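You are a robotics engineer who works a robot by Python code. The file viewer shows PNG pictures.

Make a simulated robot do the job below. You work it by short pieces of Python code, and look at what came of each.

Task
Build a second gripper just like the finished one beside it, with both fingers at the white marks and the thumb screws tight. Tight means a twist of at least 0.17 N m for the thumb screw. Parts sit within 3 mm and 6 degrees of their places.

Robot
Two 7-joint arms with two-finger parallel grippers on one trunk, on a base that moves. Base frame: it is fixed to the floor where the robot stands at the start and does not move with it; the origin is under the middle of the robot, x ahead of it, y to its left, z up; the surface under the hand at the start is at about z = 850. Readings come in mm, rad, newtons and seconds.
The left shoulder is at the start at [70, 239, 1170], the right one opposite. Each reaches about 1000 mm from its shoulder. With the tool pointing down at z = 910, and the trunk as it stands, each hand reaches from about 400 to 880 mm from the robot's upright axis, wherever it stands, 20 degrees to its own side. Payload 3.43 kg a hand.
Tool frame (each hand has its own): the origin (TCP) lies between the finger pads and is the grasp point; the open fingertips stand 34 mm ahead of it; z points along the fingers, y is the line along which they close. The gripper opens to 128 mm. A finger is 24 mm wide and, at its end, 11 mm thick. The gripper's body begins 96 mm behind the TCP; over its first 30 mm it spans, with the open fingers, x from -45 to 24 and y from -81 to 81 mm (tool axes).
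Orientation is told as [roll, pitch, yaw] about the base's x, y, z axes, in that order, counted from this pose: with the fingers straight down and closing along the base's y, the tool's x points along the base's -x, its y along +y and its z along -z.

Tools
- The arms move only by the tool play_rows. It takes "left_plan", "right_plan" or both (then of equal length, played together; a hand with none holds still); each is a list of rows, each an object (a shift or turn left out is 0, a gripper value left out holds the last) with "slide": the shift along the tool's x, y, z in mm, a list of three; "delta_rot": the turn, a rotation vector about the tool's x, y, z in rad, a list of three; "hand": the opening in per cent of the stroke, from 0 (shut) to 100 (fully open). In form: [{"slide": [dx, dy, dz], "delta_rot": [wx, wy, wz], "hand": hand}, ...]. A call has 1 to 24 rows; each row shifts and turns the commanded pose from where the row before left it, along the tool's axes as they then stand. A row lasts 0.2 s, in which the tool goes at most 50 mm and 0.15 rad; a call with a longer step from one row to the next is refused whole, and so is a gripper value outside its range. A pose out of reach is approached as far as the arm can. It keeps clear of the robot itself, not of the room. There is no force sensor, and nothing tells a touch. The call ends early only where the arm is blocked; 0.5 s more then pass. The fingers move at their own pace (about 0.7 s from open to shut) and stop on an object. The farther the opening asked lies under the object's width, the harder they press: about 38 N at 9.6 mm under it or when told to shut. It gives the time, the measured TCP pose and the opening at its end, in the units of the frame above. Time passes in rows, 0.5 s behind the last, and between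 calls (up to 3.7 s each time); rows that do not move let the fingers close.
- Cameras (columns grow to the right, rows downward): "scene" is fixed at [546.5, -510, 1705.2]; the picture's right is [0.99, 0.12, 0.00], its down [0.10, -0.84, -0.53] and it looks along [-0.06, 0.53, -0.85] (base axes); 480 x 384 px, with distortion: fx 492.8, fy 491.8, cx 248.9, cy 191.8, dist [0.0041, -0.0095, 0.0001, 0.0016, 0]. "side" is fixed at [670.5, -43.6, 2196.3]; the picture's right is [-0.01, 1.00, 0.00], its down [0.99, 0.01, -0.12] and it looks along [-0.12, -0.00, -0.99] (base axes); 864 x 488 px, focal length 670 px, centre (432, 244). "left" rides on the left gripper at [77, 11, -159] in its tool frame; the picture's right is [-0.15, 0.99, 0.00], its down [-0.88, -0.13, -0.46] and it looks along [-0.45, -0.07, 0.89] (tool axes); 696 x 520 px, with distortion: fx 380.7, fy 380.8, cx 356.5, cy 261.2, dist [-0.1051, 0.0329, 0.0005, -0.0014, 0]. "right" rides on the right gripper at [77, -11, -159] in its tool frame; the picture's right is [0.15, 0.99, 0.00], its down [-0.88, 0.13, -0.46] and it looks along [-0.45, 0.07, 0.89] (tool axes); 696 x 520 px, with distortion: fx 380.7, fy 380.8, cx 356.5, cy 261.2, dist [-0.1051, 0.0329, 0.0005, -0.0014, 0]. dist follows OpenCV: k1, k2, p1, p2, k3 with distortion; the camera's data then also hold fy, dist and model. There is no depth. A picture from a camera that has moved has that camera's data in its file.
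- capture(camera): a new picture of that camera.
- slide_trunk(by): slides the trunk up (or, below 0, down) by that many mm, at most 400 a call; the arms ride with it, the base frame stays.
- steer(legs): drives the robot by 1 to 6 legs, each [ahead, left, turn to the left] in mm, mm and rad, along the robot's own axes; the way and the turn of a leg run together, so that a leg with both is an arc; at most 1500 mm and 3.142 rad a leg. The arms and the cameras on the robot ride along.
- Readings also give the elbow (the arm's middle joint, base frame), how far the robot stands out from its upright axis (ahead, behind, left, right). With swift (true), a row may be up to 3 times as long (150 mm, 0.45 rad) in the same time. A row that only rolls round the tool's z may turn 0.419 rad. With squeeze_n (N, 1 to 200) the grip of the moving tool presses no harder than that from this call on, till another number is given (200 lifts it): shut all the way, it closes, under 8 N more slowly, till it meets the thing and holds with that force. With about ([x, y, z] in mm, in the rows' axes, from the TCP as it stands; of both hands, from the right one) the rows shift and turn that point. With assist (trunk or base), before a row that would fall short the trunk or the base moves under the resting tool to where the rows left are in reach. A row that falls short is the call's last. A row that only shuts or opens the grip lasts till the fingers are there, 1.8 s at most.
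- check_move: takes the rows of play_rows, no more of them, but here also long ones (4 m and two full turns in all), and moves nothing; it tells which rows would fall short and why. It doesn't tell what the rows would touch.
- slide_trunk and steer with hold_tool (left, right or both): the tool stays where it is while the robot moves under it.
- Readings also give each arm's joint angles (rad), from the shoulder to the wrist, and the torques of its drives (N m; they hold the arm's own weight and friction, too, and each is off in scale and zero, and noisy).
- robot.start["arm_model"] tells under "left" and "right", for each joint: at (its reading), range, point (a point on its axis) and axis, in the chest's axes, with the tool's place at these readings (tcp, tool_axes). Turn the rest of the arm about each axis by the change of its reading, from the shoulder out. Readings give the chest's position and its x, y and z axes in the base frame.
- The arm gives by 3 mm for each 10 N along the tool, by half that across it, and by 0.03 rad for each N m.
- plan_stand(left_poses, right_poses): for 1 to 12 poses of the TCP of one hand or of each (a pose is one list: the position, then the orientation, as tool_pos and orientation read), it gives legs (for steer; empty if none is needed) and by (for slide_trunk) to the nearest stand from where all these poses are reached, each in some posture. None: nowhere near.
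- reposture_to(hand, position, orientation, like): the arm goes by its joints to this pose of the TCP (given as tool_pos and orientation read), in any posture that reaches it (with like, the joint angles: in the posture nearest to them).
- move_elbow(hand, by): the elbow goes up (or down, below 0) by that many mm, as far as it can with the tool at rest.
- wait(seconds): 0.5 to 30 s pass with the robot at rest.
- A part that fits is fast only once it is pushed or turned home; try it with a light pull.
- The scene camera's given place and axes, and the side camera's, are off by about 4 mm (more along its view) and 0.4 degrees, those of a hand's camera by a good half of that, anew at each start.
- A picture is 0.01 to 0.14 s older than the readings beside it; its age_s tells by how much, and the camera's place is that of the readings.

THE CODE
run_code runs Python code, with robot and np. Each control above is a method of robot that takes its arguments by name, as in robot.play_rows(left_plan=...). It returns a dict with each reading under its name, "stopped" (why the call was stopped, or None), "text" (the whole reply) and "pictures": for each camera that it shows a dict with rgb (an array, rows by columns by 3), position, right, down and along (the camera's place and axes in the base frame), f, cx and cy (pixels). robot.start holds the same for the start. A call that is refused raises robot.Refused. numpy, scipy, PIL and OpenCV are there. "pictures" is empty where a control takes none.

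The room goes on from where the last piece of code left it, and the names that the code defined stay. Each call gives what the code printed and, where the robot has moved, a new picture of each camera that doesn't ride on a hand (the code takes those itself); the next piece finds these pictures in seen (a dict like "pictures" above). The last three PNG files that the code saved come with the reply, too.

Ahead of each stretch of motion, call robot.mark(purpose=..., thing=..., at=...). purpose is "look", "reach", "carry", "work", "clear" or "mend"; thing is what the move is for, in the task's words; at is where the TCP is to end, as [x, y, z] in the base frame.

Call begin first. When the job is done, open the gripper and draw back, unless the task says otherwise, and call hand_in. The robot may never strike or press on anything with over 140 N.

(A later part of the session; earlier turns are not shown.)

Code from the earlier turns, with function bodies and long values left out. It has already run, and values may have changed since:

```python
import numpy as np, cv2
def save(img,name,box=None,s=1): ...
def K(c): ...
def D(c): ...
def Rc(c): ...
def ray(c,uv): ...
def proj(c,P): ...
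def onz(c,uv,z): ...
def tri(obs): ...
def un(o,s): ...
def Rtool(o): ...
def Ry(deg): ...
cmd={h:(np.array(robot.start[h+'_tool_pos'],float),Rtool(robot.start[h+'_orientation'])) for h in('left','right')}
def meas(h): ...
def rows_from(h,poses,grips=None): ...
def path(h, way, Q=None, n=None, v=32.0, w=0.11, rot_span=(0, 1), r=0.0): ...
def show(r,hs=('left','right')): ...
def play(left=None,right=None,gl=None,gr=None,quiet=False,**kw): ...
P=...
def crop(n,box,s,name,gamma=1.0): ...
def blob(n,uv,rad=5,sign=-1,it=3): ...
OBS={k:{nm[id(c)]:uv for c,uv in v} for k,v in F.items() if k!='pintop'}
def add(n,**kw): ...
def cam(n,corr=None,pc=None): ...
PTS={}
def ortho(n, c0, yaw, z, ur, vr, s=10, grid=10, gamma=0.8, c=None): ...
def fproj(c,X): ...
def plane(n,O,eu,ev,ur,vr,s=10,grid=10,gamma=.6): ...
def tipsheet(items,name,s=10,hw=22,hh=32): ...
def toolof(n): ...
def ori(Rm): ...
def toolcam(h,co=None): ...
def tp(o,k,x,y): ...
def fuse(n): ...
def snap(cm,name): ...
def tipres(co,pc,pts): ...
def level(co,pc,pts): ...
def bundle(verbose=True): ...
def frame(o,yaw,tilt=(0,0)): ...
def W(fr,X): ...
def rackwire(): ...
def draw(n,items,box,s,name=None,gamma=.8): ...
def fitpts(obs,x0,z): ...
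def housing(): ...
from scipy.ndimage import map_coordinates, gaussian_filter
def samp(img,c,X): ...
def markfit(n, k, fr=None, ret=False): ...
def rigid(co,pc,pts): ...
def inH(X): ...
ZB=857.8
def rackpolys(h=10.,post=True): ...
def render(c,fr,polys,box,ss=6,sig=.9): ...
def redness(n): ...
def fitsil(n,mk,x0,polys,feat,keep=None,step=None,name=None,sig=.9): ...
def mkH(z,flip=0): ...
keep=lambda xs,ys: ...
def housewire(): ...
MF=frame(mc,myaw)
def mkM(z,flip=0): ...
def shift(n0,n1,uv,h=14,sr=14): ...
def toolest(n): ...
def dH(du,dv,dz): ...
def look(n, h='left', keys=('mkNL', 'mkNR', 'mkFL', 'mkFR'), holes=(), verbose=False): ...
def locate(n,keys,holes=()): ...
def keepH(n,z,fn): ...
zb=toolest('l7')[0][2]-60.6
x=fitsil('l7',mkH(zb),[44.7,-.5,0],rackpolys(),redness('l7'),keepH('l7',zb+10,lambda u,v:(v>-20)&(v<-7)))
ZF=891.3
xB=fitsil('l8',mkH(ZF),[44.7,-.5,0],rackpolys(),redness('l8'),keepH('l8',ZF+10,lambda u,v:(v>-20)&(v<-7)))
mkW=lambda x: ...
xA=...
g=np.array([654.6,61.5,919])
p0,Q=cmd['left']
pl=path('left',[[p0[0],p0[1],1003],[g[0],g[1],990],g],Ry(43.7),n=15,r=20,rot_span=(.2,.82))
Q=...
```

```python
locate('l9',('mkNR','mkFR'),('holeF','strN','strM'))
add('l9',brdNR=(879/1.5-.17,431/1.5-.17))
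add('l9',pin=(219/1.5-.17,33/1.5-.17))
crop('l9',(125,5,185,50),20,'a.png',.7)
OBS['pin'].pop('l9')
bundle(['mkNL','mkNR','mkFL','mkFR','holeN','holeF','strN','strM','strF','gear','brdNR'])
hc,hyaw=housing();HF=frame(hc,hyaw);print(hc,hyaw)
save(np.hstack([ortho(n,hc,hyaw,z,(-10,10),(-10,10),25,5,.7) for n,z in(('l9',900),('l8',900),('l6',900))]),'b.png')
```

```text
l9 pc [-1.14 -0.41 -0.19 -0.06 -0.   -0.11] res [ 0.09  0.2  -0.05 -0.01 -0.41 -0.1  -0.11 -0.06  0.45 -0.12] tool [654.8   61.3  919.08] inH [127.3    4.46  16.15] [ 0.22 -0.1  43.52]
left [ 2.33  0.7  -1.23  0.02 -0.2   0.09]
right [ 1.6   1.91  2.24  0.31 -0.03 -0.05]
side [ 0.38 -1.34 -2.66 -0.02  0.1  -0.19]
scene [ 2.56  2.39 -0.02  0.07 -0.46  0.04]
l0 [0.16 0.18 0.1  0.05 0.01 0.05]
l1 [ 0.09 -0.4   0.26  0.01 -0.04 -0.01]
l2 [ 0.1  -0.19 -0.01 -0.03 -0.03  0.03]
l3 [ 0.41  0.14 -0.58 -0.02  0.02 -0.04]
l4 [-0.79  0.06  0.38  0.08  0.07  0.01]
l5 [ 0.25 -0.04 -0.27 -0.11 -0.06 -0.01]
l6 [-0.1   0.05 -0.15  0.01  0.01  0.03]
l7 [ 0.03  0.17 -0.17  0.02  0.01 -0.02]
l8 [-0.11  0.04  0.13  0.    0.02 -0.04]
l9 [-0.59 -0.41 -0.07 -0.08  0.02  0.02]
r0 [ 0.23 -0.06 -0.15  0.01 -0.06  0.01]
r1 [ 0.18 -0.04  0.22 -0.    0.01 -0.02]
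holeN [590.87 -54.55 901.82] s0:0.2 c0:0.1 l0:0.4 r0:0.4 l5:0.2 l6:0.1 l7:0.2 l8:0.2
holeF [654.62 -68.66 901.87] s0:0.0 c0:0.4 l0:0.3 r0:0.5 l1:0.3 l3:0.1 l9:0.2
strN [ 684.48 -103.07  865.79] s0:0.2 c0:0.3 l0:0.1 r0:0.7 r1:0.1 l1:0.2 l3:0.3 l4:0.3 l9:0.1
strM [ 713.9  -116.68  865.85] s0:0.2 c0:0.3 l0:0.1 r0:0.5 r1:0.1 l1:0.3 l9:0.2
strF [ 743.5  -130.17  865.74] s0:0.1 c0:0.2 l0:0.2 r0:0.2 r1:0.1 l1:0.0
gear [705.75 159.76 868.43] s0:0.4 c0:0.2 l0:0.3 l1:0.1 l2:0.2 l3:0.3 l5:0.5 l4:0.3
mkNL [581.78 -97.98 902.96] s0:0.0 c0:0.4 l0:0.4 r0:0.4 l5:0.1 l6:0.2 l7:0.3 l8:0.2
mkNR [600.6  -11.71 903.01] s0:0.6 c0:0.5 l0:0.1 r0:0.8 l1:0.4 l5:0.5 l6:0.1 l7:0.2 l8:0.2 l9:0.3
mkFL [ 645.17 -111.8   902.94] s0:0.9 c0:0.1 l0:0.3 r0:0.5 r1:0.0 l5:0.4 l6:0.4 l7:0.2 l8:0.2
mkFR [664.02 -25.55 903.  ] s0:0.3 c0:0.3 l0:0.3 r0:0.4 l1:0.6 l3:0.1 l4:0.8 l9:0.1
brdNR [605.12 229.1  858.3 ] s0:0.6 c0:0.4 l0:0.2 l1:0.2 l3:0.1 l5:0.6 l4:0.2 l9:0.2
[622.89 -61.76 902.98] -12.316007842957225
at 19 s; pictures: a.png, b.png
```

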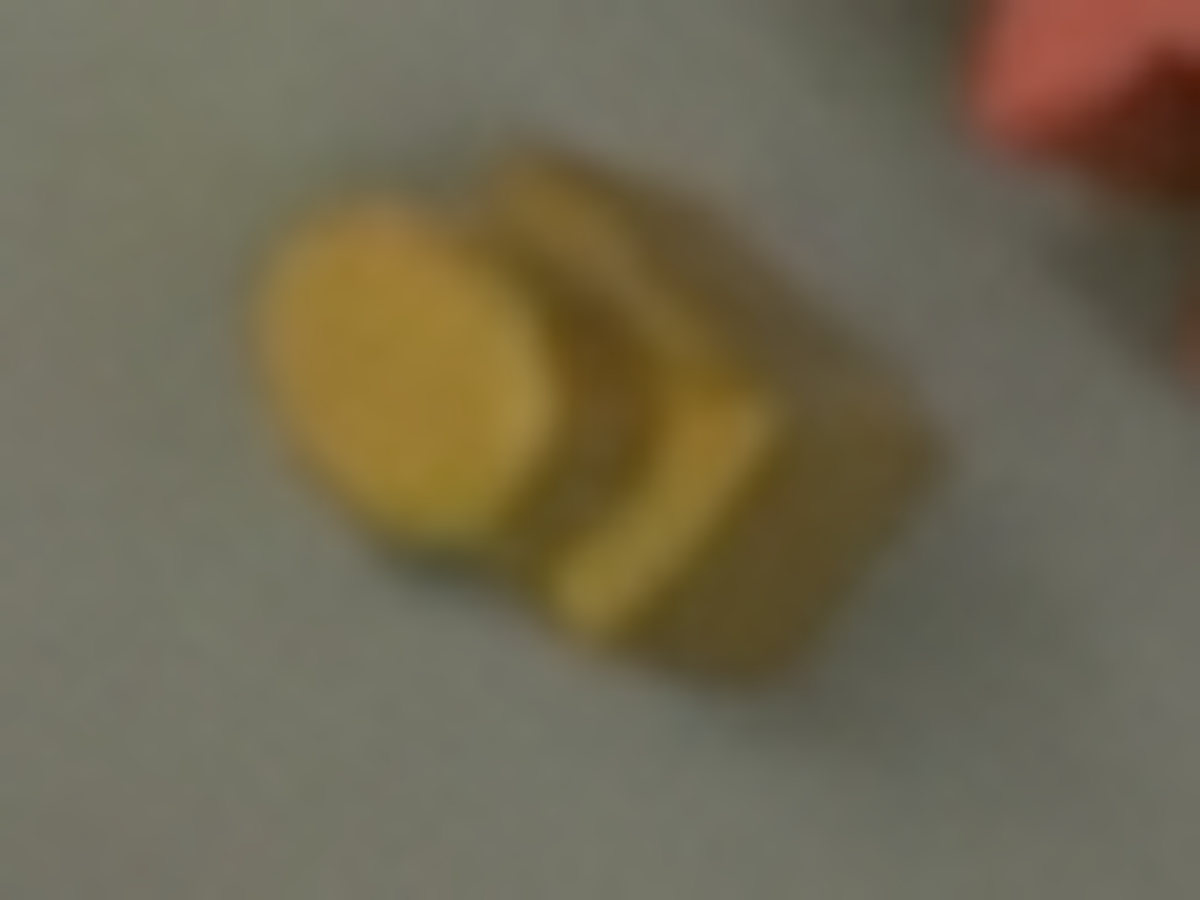

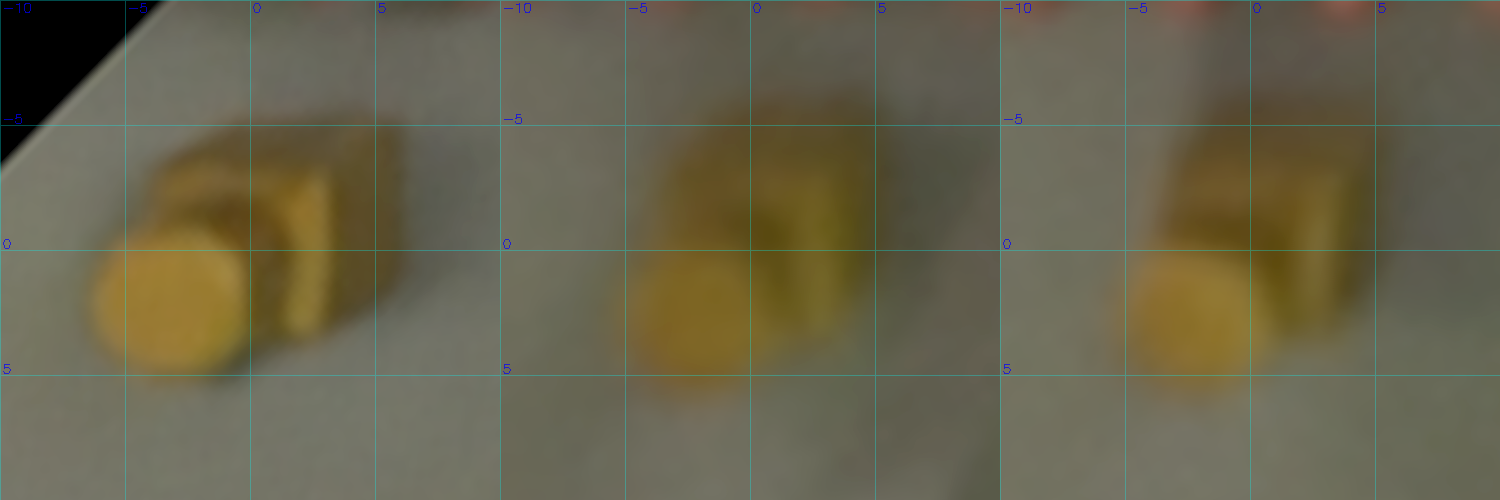

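```python
p0,Q=cmd['left']
r=play([(p0,Q)],gl=0)
assert 11<r['left_grip_width']<15
t=W(HF,(-44.8,-0.6,0));t[2]=967
robot.mark(purpose='carry',thing='second finger (rack) into the base',at=[float(t[0]),float(t[1]),952])
pl=path('left',[[p0[0],p0[1],1022],[t[0],t[1],1022],t],Ry(hyaw),n=17,r=38,rot_span=(.08,.68))
for q,Q in pl: print(inH(q),ori(Q)[2])
r=play(pl)
snap('left','l10');save(P['l10']['rgb'],'l.png',None,2)
```

```text
left t 20.1 pos [655.1  61.9 918.3] ori [ 0.11  0.23 43.66] w 12.8 err [ 0.5  0.4 -0.7] rerr [-0.08  0.24 -0.04] 
  q [ 1.59  0.35 -1.64  1.51 -1.55  1.5  -1.23] tau [25.38 -0.8  12.25 -1.72  0.06 -0.09 -0.01]
[127.19   4.69  26.39] 43.70000000000001
[127.19   4.69  39.51] 43.70000000000001
[127.19   4.69  55.03] 39.0831164714279
[127.19   4.69  72.57] 33.64835894273335
[126.23   4.66  91.71] 27.700529899092125
[117.32   4.38 109.74] 21.353645232714587
[ 98.16   3.79 118.34] 14.721720835811109
[ 76.25   3.12 119.02] 7.918772600592073
[ 54.12   2.44 119.02] 1.0588164192678473
[ 32.17   1.77 119.02] -5.744131815951192
[ 10.77   1.11 119.02] -12.31600784295721
[ -9.7    0.48 118.89] -12.31600784295721
[-28.22  -0.09 114.56] -12.31600784295721
[-40.37  -0.46 102.37] -12.31600784295721
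[-44.49  -0.59  87.51] -12.31600784295721
[-44.8   -0.6   74.39] -12.31600784295721
[-44.8   -0.6   64.02] -12.31600784295721
left t 24.0 pos [ 611.3 -105.5  965.6] ori [ -0.34  -0.17 -12.03] w 12.8 err [-1.45 -0.1  -1.4 ] rerr [-0.37 -0.1   0.28] 
  q [ 1.65  0.03 -1.59  1.37 -1.5   1.57 -2.01] tau [24.78 -0.21 11.54 -2.5  -0.11 -0.14  0.01]
at 24 s; pictures: scene, side, l.png
```

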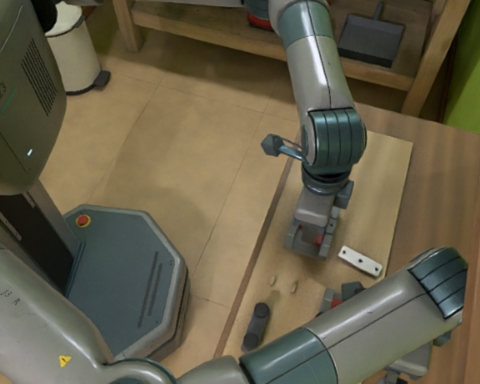

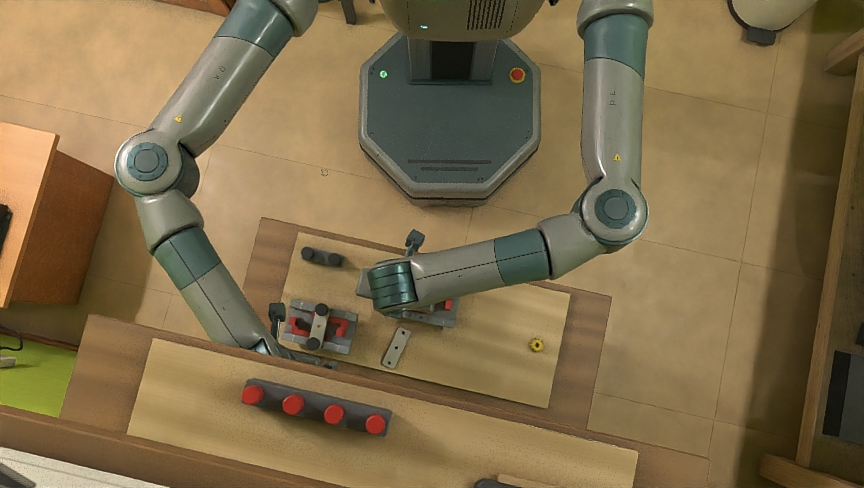

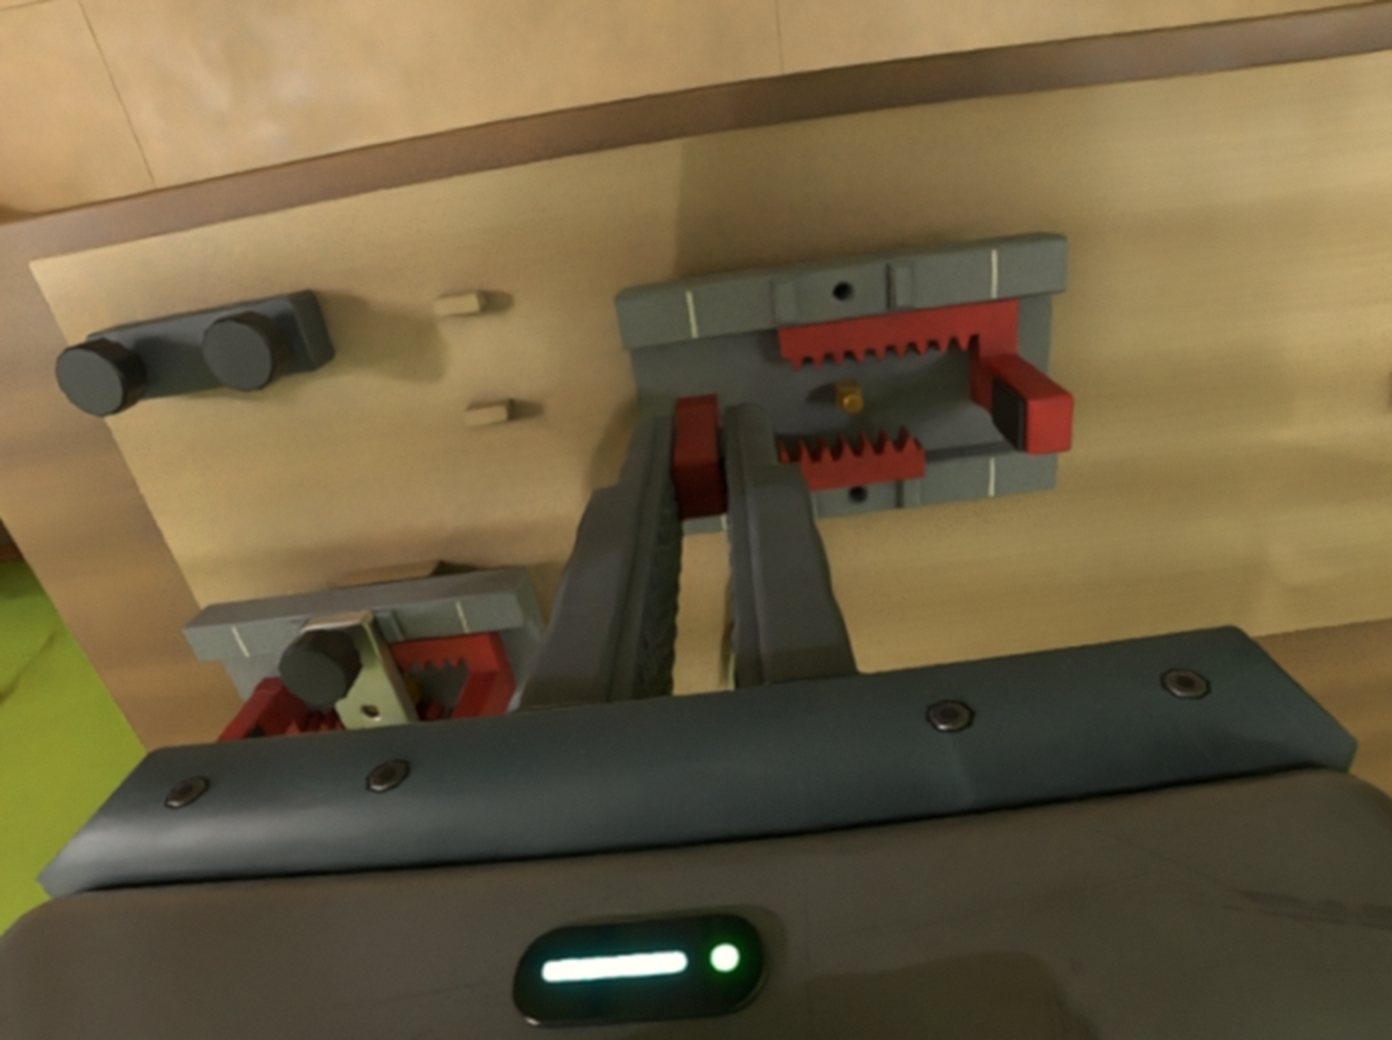

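```python
locate('l10',('mkNL','mkNR','mkFR'),('holeN',))
zb=toolest('l10')[0][2]-61.0;print(zb)
def bright(n): return P[n]['rgb'][...,0].astype(float)
kA=lambda n,z:keepH(n,z+10,lambda u,v:(u>-13)&(v>5))
x=fitsil('l10',mkH(zb,180),[-45,-1,0],rackpolys(),redness('l10'),kA('l10',zb))
xB=fitsil('l10',mkH(ZF),[44.7,-.5,0],rackpolys(),redness('l10'),keepH('l10',ZF+10,lambda u,v:(v>-20)&(v<-7)))
draw('l10',[(mkH(zb,180)(x),rackwire(),(0,255,255)),(mkH(ZF)(xB),rackwire(),(0,255,255)),(HF,housewire(),(255,255,0))],(300,110,545,275),6.3,'a.png');
crop('l10',(300,110,545,275),6.3,'b.png',.7)
```

```text
l10 pc [-0.07  0.18  0.26  0.01  0.07 -0.13] res [-0.09 -0.31 -0.02  0.1  -0.24  0.09  0.31  0.14] tool [ 612.52 -105.08  966.03] inH [-44.54  -0.9   63.06] [ -0.31  -0.13 -12.18]
905.034636378202
l10 fit [-45.26  -0.91  -0.08] rms 8.279971261880828
l10 fit [45.81 -0.94  0.62] rms 7.081190584136508
at 24 s; pictures: a.png, b.png
```

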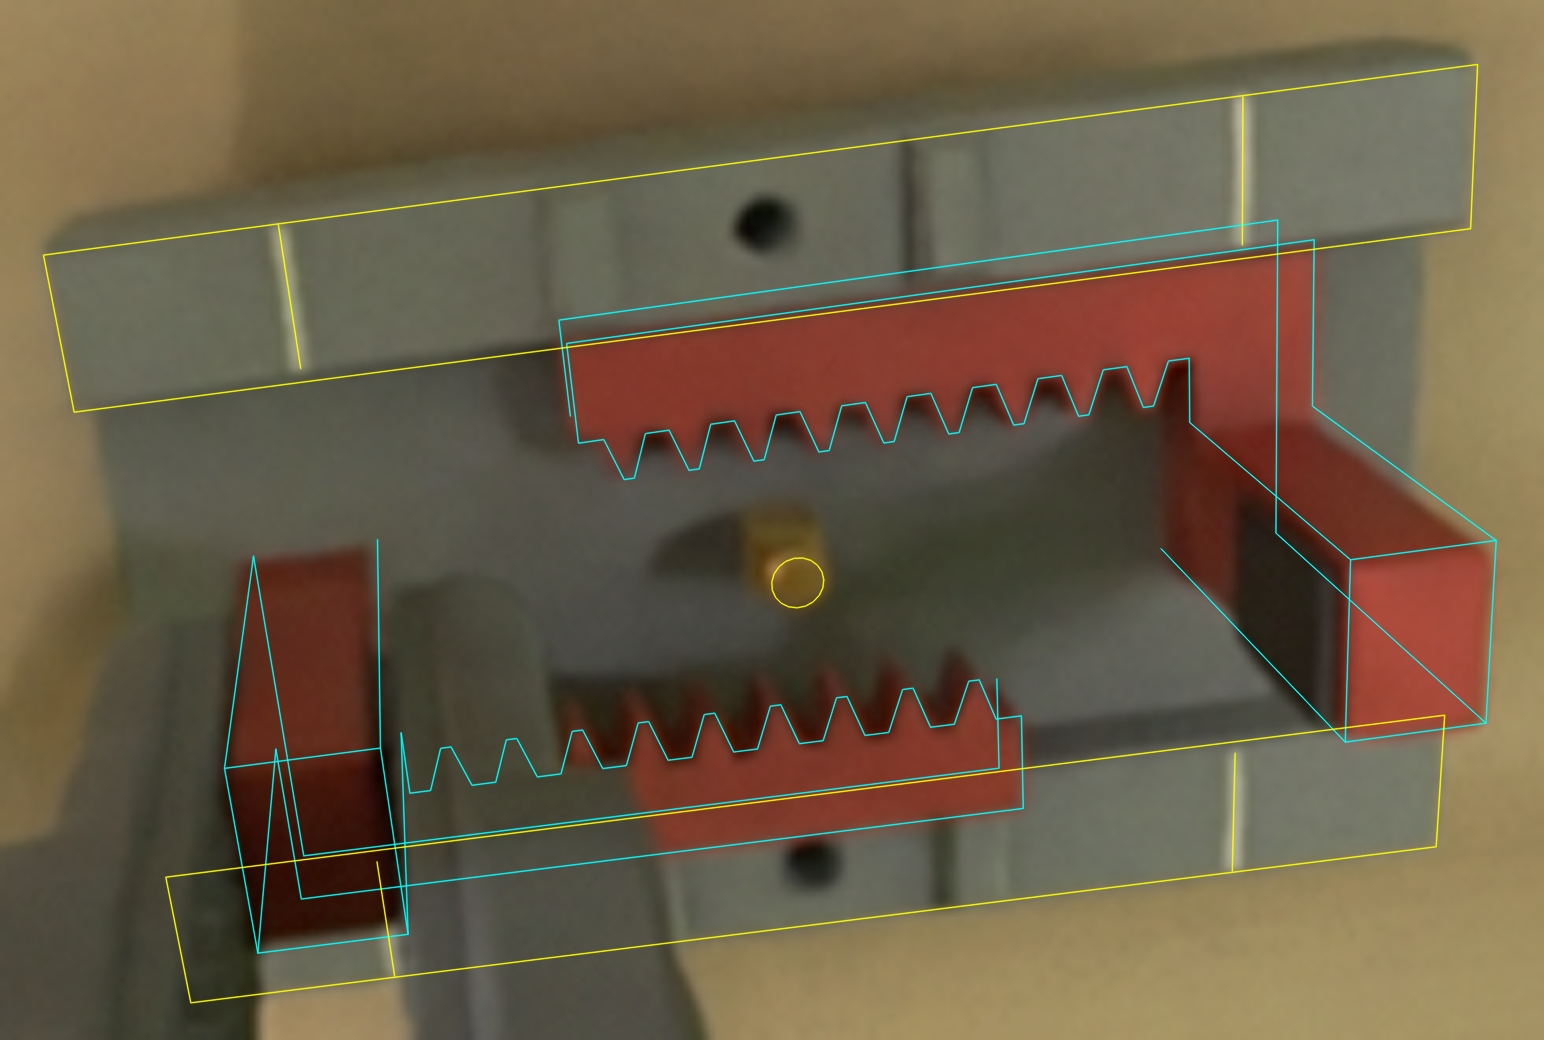

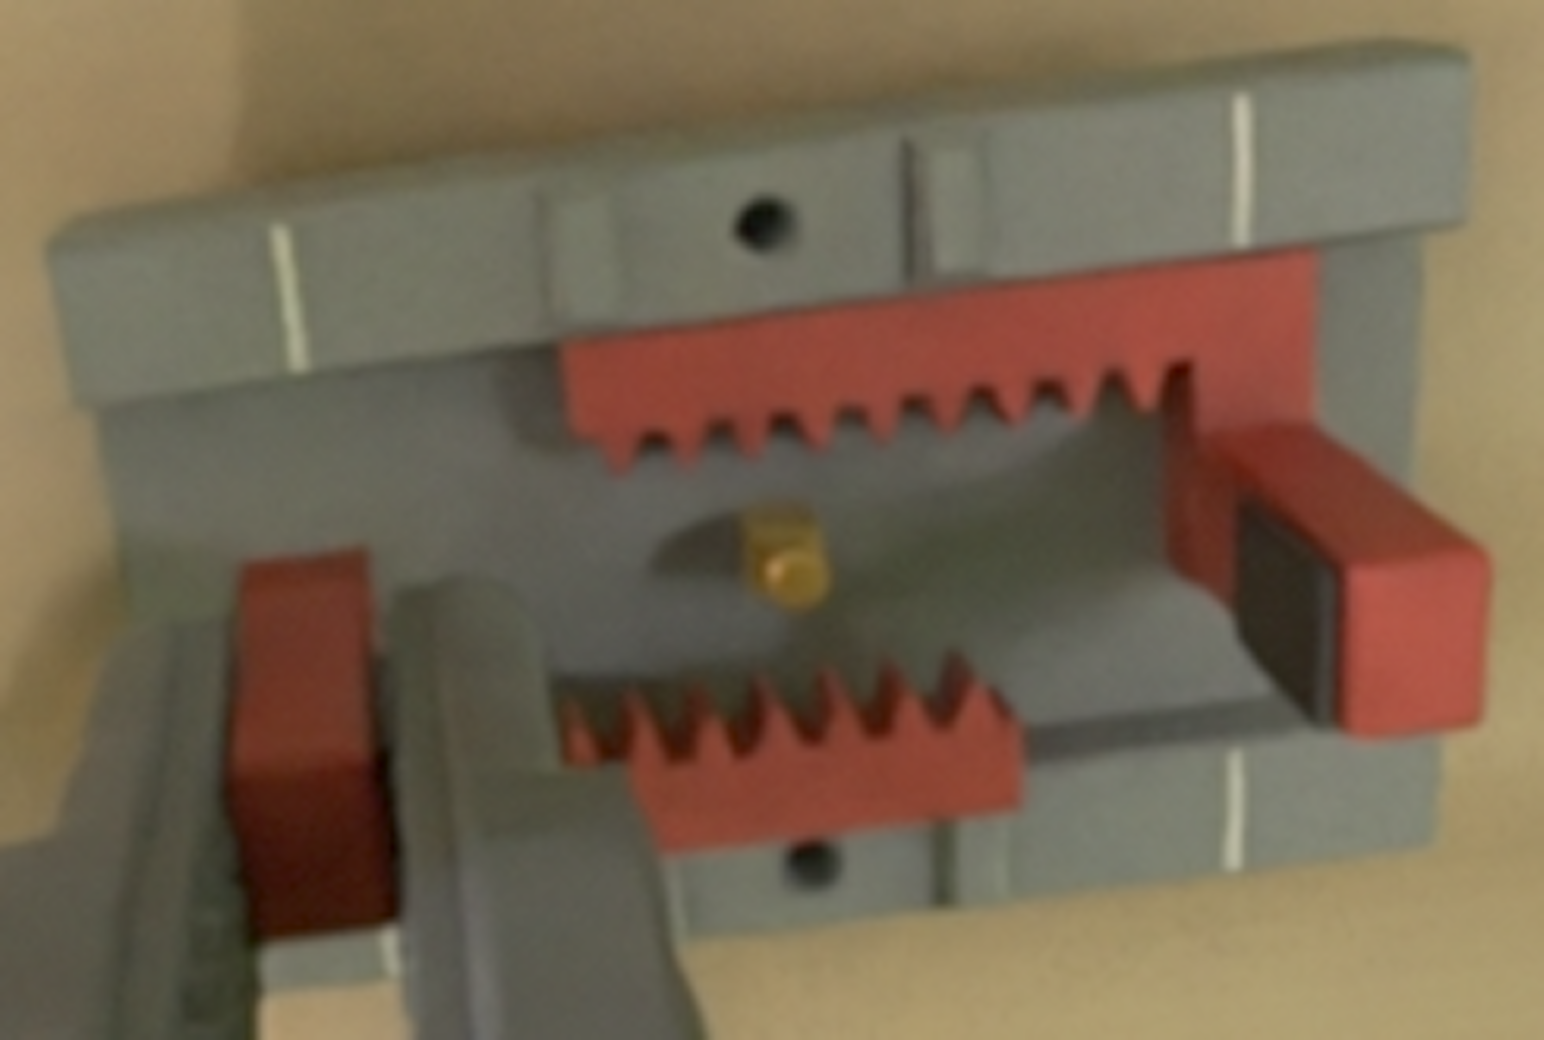

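```python
from scipy.signal import find_peaks
def teeth(n,z,v,ur,fr=None):
    fr=HF if fr is None else fr
    us=np.arange(ur[0],ur[1],.05);vs=v+np.linspace(-.6,.6,5);U,V=np.meshgrid(us,vs)
    X=W(fr,np.stack([U,V,np.full_like(U,z-fr[0][2])],-1));pr=samp(P[n]['rgb'][...,0].astype(float),cam(n),X).mean(0)
    pk,_=find_peaks(pr,distance=90,prominence=6);out=[]
    for i in pk:
        a,b=max(0,i-55),min(len(us),i+56);w=pr[a:b];w=np.clip(w-(w.max()+max(w[:i-a+1].min(),w[i-a:].min()))/2,0,None);out.append((w*us[a:b]).sum()/w.sum())
    out=np.array(out);ph=(out%6.283)-3.1416
    print(n,'teeth',out,'gap offset',ph,'mean %.2f'%np.median(ph));return out
teeth('l10',ZF+10,-13,(-19,38));teeth('l8',ZF+10,-13,(-19,38));teeth('l9',ZF+10,-13,(0,38))
teeth('l10',zb+10,11.8,(-13,19))
teeth('r1',ZF+10,-12.5,(17,38),MF);teeth('r1',ZF+10,12.5,(-38,-18),MF);
```

```text
l10 teeth [-15.25  -8.69  -2.36   3.97  10.19  16.42  22.82  29.33  35.44] gap offset [0.46 0.73 0.79 0.82 0.76 0.71 0.83 1.06 0.89] mean 0.79
l8 teeth [-15.43  -9.23  -2.77   3.51   9.61  16.17  22.56  28.84  35.19] gap offset [0.28 0.2  0.37 0.37 0.18 0.46 0.57 0.56 0.64] mean 0.37
l9 teeth [ 3.36  9.64 15.96 22.27 28.7  34.98] gap offset [0.22 0.21 0.26 0.28 0.43 0.43] mean 0.27
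l10 teeth [-10.04  -3.67   2.53   8.84  15.21] gap offset [-0.61 -0.53 -0.62 -0.58 -0.49] mean -0.58
r1 teeth [22.83 29.09 35.06] gap offset [0.84 0.82 0.5 ] mean 0.82
r1 teeth [-34.35 -27.97 -21.73] gap offset [0.2  0.31 0.26] mean 0.26
at 24 s; pictures: none, as the robot has not moved
```

```python
p0,Q=cmd['left']
pl=[(p0+dH(0,.1,-3),Q),(p0+dH(0,.3,-7.5),Q),(p0+dH(0,1.0,-11.5),Q),(p0+dH(0,1.2,-13.6),Q)]
r=play(pl)
look('l11',keys=('mkNL','mkNR','mkFR'),holes=('holeN','holeF'))
zb=toolest('l11')[0][2]-61.0;print(zb)
x=fitsil('l11',mkH(zb,180),[-45,0,0],rackpolys(),redness('l11'),keepH('l11',zb+10,lambda u,v:(u>-13)&(v>3)))
teeth('l11',902,-13,(-19,38));teeth('l11',zb+10.5,13,(-13,19))
draw('l11',[(mkH(zb,180)(x),rackwire(),(0,255,255)),(HF,housewire(),(255,255,0))],(300,120,555,285),6,'a.png');
```

```text
left t 25.1 pos [ 613.5 -104.8  953.5] ori [ -0.34  -0.06 -12.03] w 12.8 err [-0.42  0.86  0.1 ] rerr [-0.35  0.02  0.28] 
  q [ 1.63  0.02 -1.59  1.36 -1.51  1.55 -2.02] tau [24.89 -0.28 11.37 -2.21 -0.18 -0.12  0.09]
l11 pc [-0.51 -0.11 -0.18 -0.03  0.1  -0.15] res [ 0.1   0.1   0.12  0.01 -0.09  0.38  0.21 -0.3  -0.46 -0.2 ] tool [ 613.97 -105.13  953.2 ] inH [-44.27   0.54  50.22] [ -0.32   0.05 -12.21]
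892.196873848718
l11 fit [-44.98   0.45  -0.04] rms 7.831558436006398
l11 teeth [-15.28  -8.98  -2.71   3.81  10.    16.31  22.55  28.96  35.19] gap offset [0.43 0.44 0.43 0.67 0.57 0.6  0.56 0.69 0.63] mean 0.57
l11 teeth [-9.85 -3.45  2.75  9.05 15.42] gap offset [-0.43 -0.31 -0.39 -0.38 -0.29] mean -0.38
at 25 s; pictures: scene, side, a.png
```

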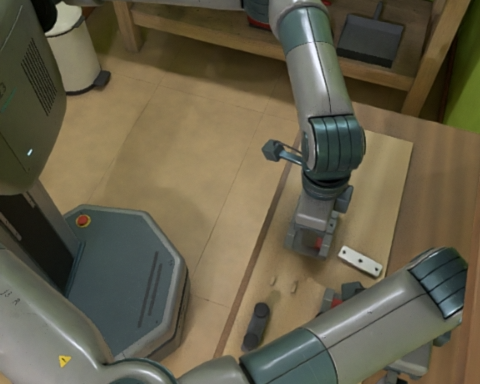

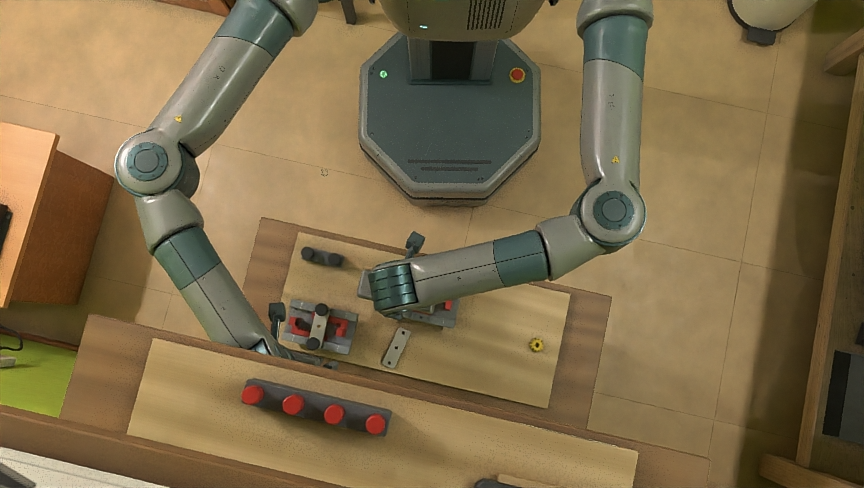

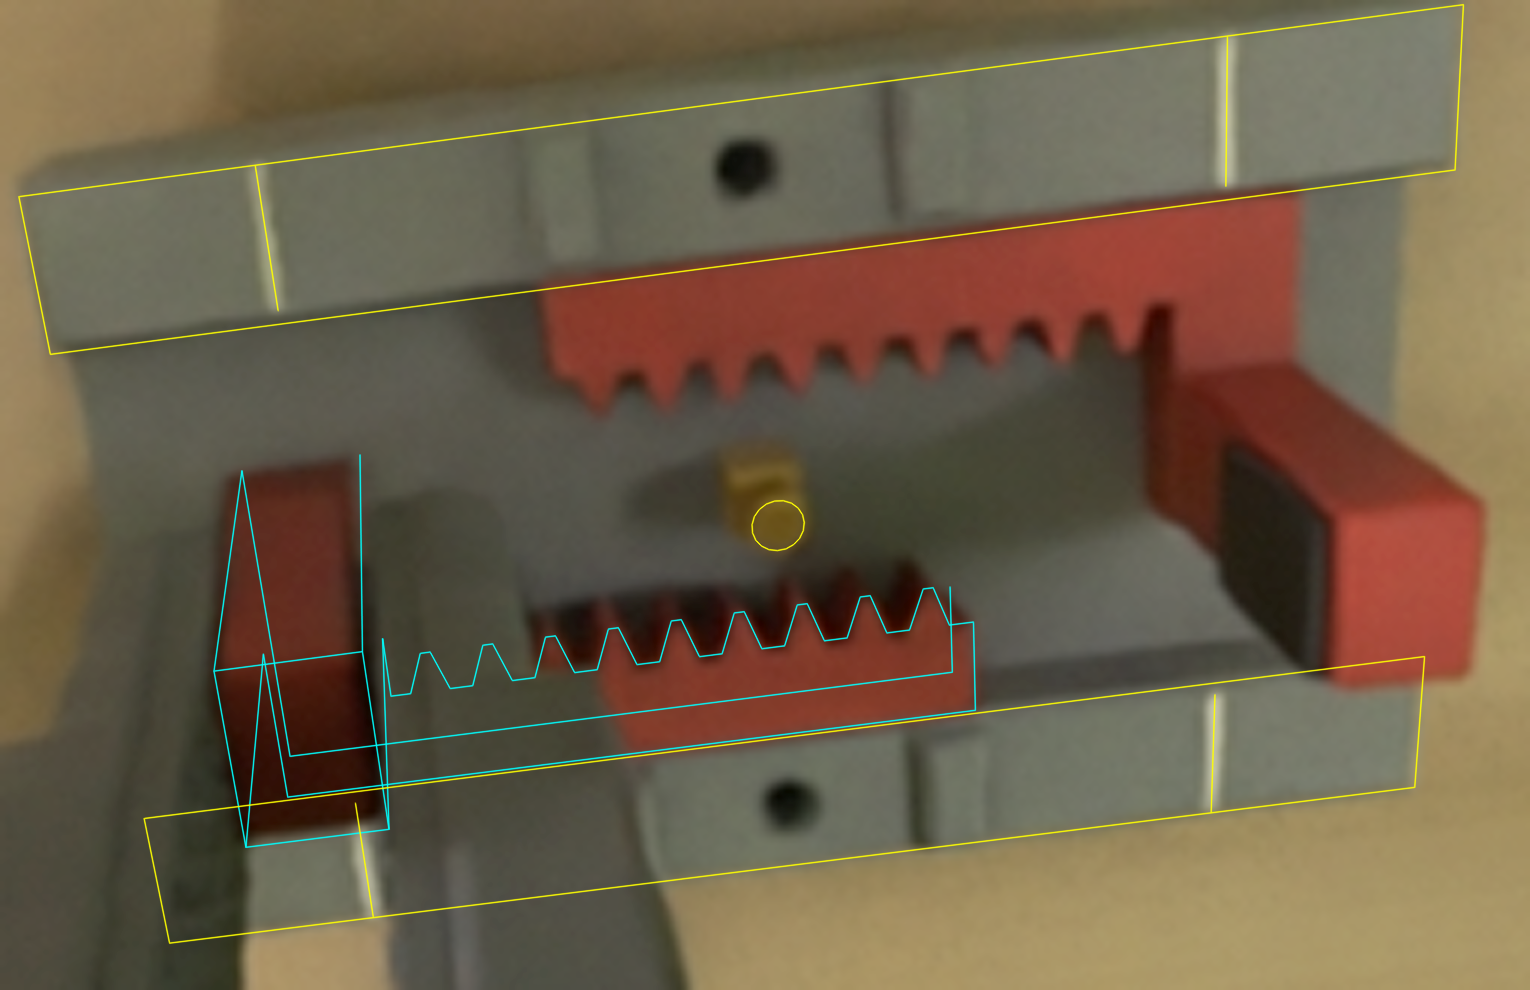

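```python
robot.mark(purpose='clear',thing='second finger (rack)',at=[614,-105,995])
p0,Q=cmd['left']
r=play([(p0+dH(0,0,-.5),Q),(p0+dH(0,0,-.5),Q)],gl=[None,40])
look('l12',keys=('mkNL','mkNR','mkFR'),holes=('holeN',))
teeth('l12',902,-13,(-19,38));teeth('l12',902,13,(-7,19))
draw('l12',[(mkH(891.8,180)([-45,.5,0]),rackwire(),(0,255,255))],(300,120,555,285),5,'a.png');
def yellow(n):
    a=P[n]['rgb'].astype(float);return (a[...,0]+a[...,1])/2-1.6*a[...,2]
def gearfit(n,c0,z,sector=None):
    # centre from the dark hole, angle from the 12th harmonic of the teeth
    c=cam(n);g=P[n]['rgb'].astype(float).mean(2);o=np.array([c0[0],c0[1],z])
    us=np.arange(-7,7.01,.1);U,V=np.meshgrid(us,us)
    for it in range(3):
        I=samp(g,c,o+np.stack([U,V,0*U],-1));rr=np.hypot(U,V);bg=np.median(I[(rr>5.8)&(rr<7)]);lo=np.percentile(I[rr<3],70)
        w=np.clip((bg-I)/(bg-lo)-.25,0,.5)*(rr<6.2);o=o+[(w*U).sum()/w.sum(),(w*V).sum()/w.sum(),0]
    a4=np.degrees(np.angle(-(w*(U+1j*V)**4).sum()))/4
    th=np.radians(np.arange(0,360,1.));rs=np.linspace(11,13,5);T,Rr=np.meshgrid(th,rs)
    I=samp(yellow(n),c,o+np.stack([Rr*np.cos(T),Rr*np.sin(T),0*T],-1)).mean(0);m=np.ones(360) if sector is None else sector(np.degrees(th))*1.
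    I=I-gaussian_filter(I,12,mode='wrap');a12=np.degrees(np.angle((m*I*np.exp(12j*th)).sum()))/12
    print(n,'centre',o,'hole yaw %.1f'%a4,'teeth yaw %.1f'%a12,'hole side %.2f'%np.sqrt(w.sum()*2*.01));return o,a4,a12
for n in('l1','l2','l3'): gearfit(n,PTS['gear'],868.3)
```

```text
left t 25.7 pos [ 614.4 -105.1  951.1] ori [ -0.17   0.17 -12.03] w 39.9 err [ 0.48  0.56 -1.8 ] rerr [-0.13  0.2   0.28] 
  q [ 1.63  0.02 -1.6   1.36 -1.51  1.55 -2.02] tau [24.65 -0.48 11.39 -2.19 -0.03  0.04  0.03]
l12 pc [-0.34 -0.48  0.21 -0.04  0.07 -0.06] res [-0.1  -0.02 -0.13  0.28 -0.11  0.02  0.28 -0.33] tool [ 614.22 -105.35  951.25] inH [-44.44   0.82  48.27] [ -0.27   0.15 -12.16]
l12 teeth [-15.05  -8.78  -2.54   3.83  10.    16.39  22.63  28.91  35.3 ] gap offset [0.65 0.64 0.6  0.69 0.58 0.68 0.64 0.63 0.74] mean 0.64
l12 teeth [-3.66  2.79  8.91 15.44] gap offset [-0.52 -0.36 -0.52 -0.27] mean -0.44
l1 centre [705.8  159.53 868.3 ] hole yaw -31.0 teeth yaw -1.6 hole side 7.41
l2 centre [705.72 159.89 868.3 ] hole yaw -31.3 teeth yaw -1.5 hole side 7.34
l3 centre [705.75 159.74 868.3 ] hole yaw -31.1 teeth yaw -1.5 hole side 7.14
at 26 s; pictures: scene, side, a.png
```

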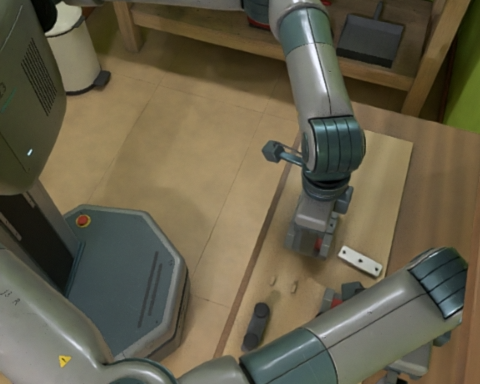

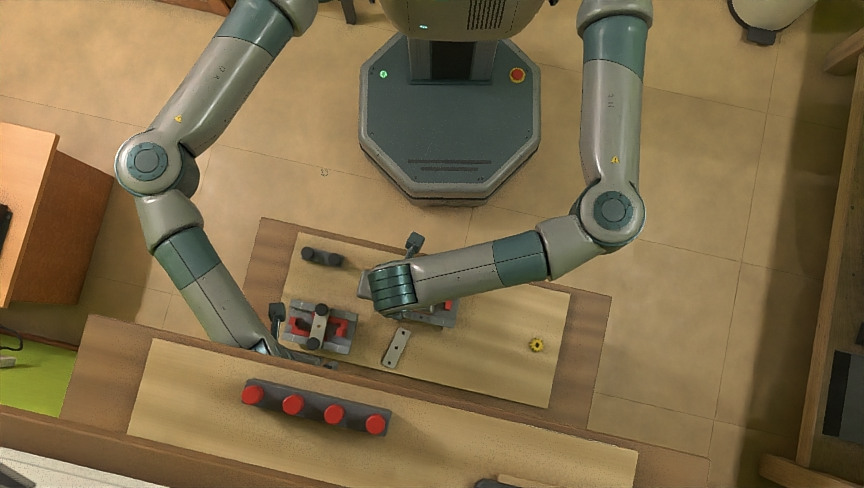

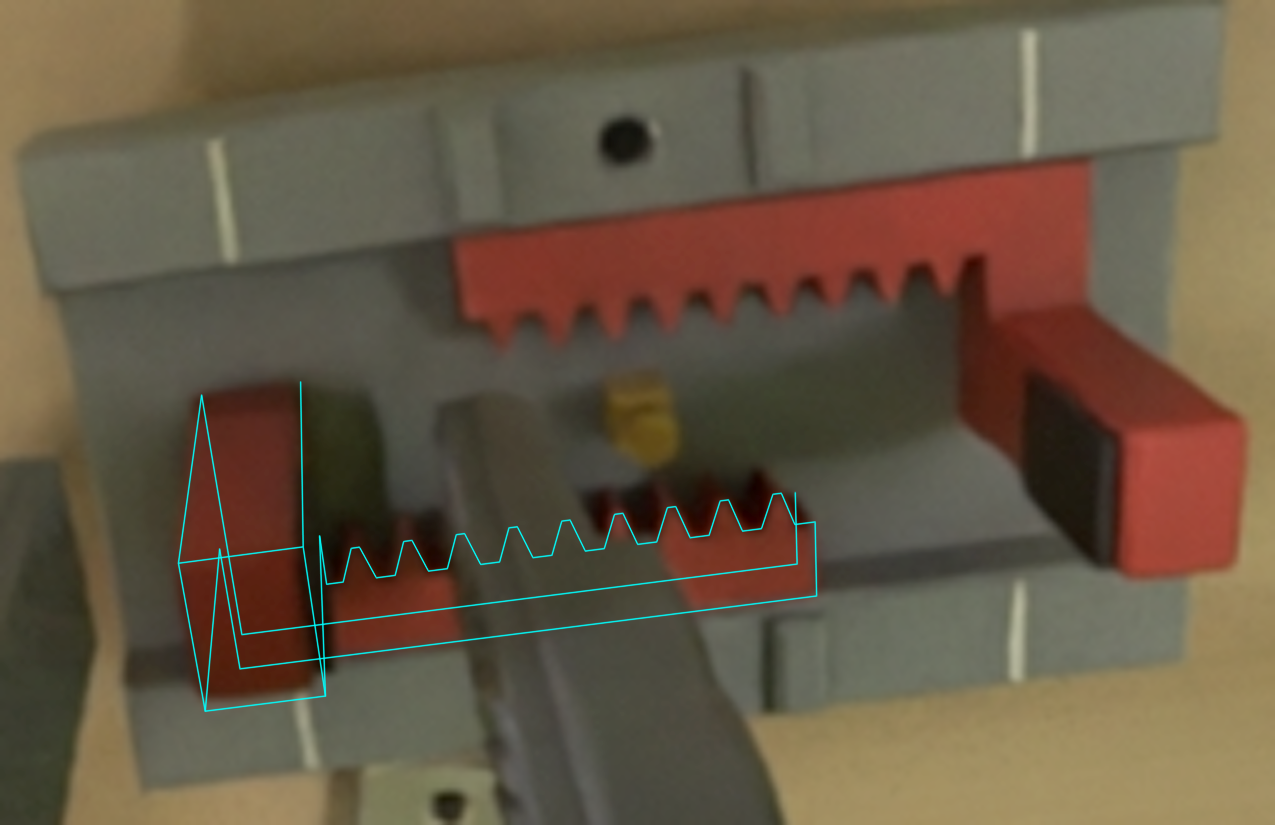

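```python
g=np.array([705.75,159.7,897.6])
robot.mark(purpose='reach',thing='pinion',at=list(map(float,g)))
p0,Q=cmd['left']
pl=path('left',[[p0[0],p0[1],1003],[645,-5,1000],[g[0],g[1],975],g],Ry(-16.6),n=18,r=24,rot_span=(.2,.82))
for q,Q in pl: print(inH(q))
r=play(pl)
snap('left','l13');print(P['l13']['tool'][0])
crop('l13',(270,160,440,290),8,'a.png');gearfit('l13',g,868.3)
```

```text
[-44.8   0.6  62.6]
[-44.68   0.61  78.5 ]
[-37.37   1.23  95.08]
[-17.15   2.94  99.23]
[ 5.95  4.9  98.57]
[30.66  6.99 97.87]
[56.53  9.42 96.63]
[83.   12.67 93.74]
[109.7   16.39  89.9 ]
[136.41  20.11  86.06]
[162.71  23.78  82.28]
[188.23  27.33  78.61]
[212.53  30.72  75.02]
[230.97  33.28  62.65]
[234.04  33.71  41.95]
[234.04  33.71  23.21]
[234.04  33.71   7.3 ]
[234.04  33.71  -5.38]
left t 29.9 pos [706.1 160.2 896.1] ori [ -0.17   0.   -16.33] w 39.9 err [ 0.35  0.5  -1.5 ] rerr [-0.16  0.05  0.27] 
  q [ 1.54  0.47 -1.62  1.37 -1.59  1.5  -2.52] tau [25.54 -0.54 11.24 -1.43 -0.13 -0.04  0.07]
[707.1  160.77 896.56]
l13 centre [706.56 159.11 868.3 ] hole yaw -32.8 teeth yaw -1.8 hole side 7.82
at 30 s; pictures: scene, side, a.png
```

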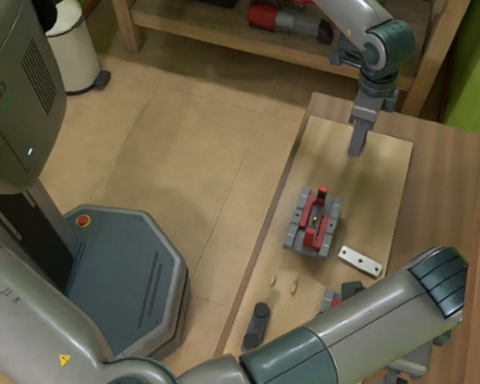

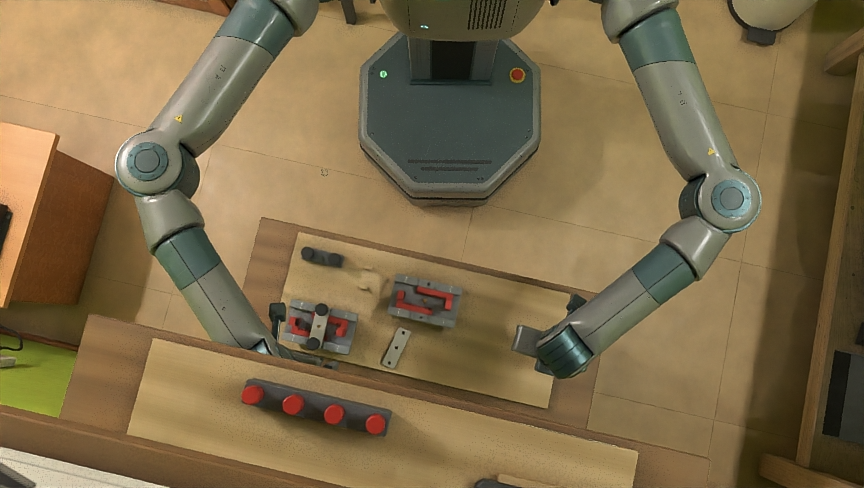

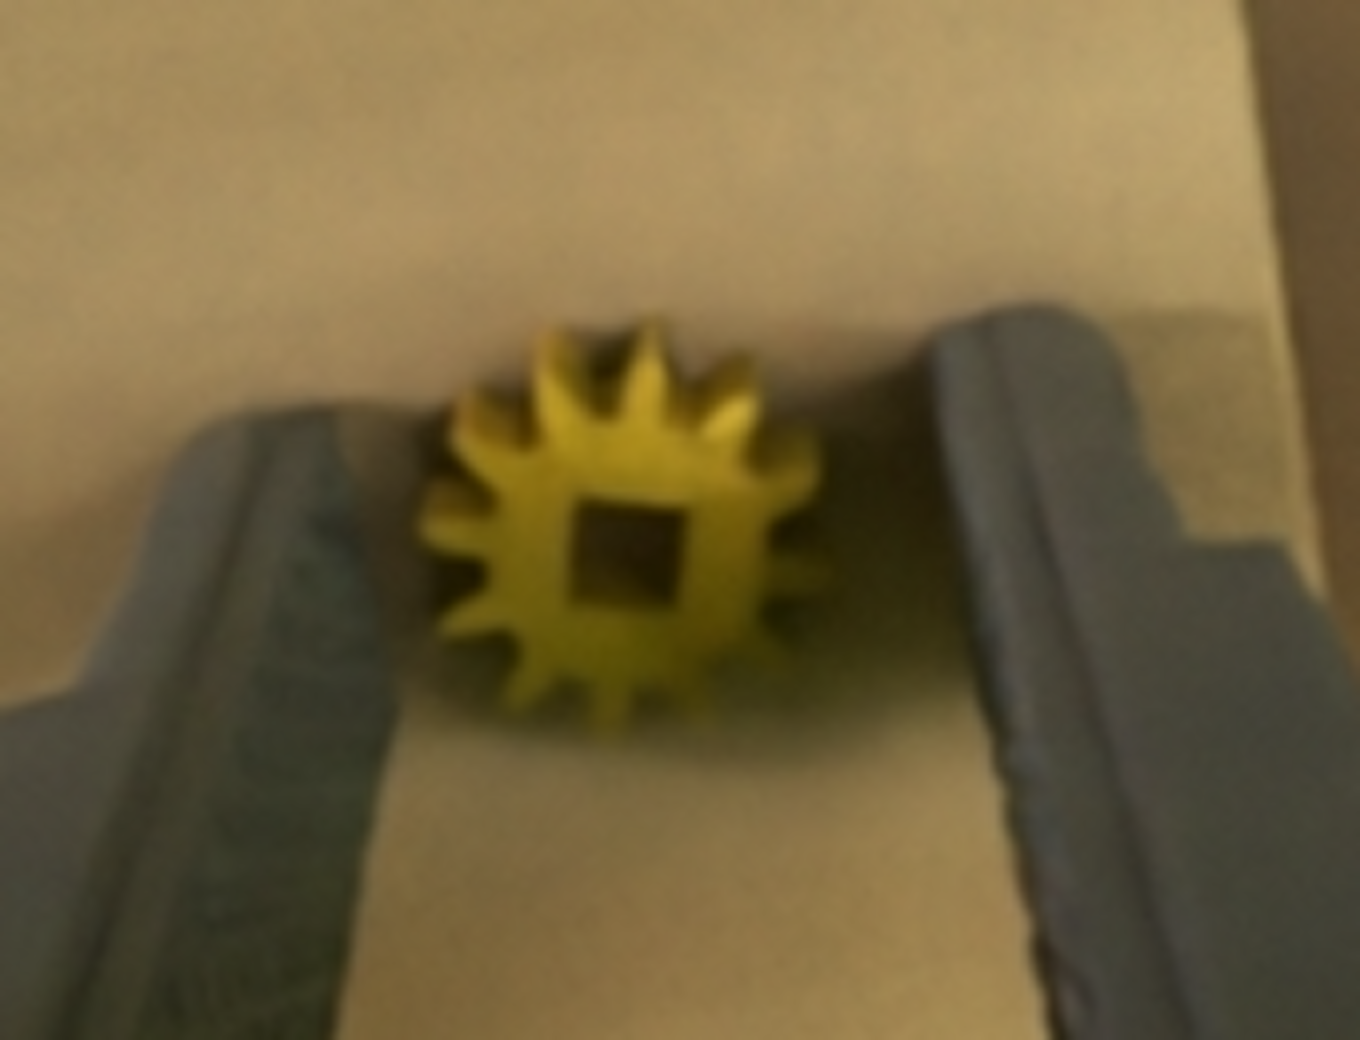

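```python
p0,Q=cmd['left'];q=p0+np.array([-.3,-1.2,.5])
r=play([(q,Q),(q,Q)],gl=[None,0],squeeze_n=18)
snap('left','l14');print(P['l14']['tool'][0]);crop('l14',(290,170,420,270),7,'a.png',.7)
assert 22<r['left_grip_width']<29
t=W(HF,(0,0,0));t[2]=950.5
robot.mark(purpose='carry',thing='pinion onto the square shaft',at=[float(t[0]),float(t[1]),937])
pl=path('left',[[q[0],q[1],975],[645,15,1003],[t[0],t[1],1003],t],Ry(1.5),n=17,r=26,rot_span=(.1,.7))
for q,Q in pl: print(inH(q))
r=play(pl)
snap('left','l15');crop('l15',(220,120,480,310),6,'b.png',.7)
```

```text
left t 31.5 pos [705.1 159.6 898.6] ori [ -0.06   0.23 -16.39] w 26.0 err [-0.35  1.1   0.5 ] rerr [0.01 0.24 0.21] 
  q [ 1.54  0.47 -1.61  1.37 -1.58  1.51 -2.52] tau [25.9  -1.29 11.73 -1.97 -0.16  0.03  0.13]
[705.75 159.65 898.4 ]
[232.8   33.68   7.15]
[232.8   33.68  22.38]
[232.8   33.68  40.38]
[230.19  33.19  60.38]
[214.41  30.26  74.78]
[191.55  26.01  79.57]
[167.53  21.54  83.96]
[142.88  16.96  88.47]
[118.02  12.35  93.02]
[93.3   7.92 97.28]
[68.8   4.77 99.63]
[ 45.11   2.96 100.02]
[22.89  1.5  99.88]
[ 4.99  0.33 91.75]
[ 0.04  0.   74.77]
[ 0.    0.   59.55]
[ 0.    0.   47.52]
left t 35.4 pos [623.1 -61.5 950.9] ori [-0.17 -0.06  1.49] w 26.0 err [0.21 0.26 0.4 ] rerr [-0.17 -0.06 -0.01] 
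  q [ 1.63  0.12 -1.6   1.43 -1.51  1.55 -1.8 ] tau [24.89 -0.99 11.82 -3.01 -0.14 -0.09  0.06]
at 35 s; pictures: scene, side, a.png, b.png
```

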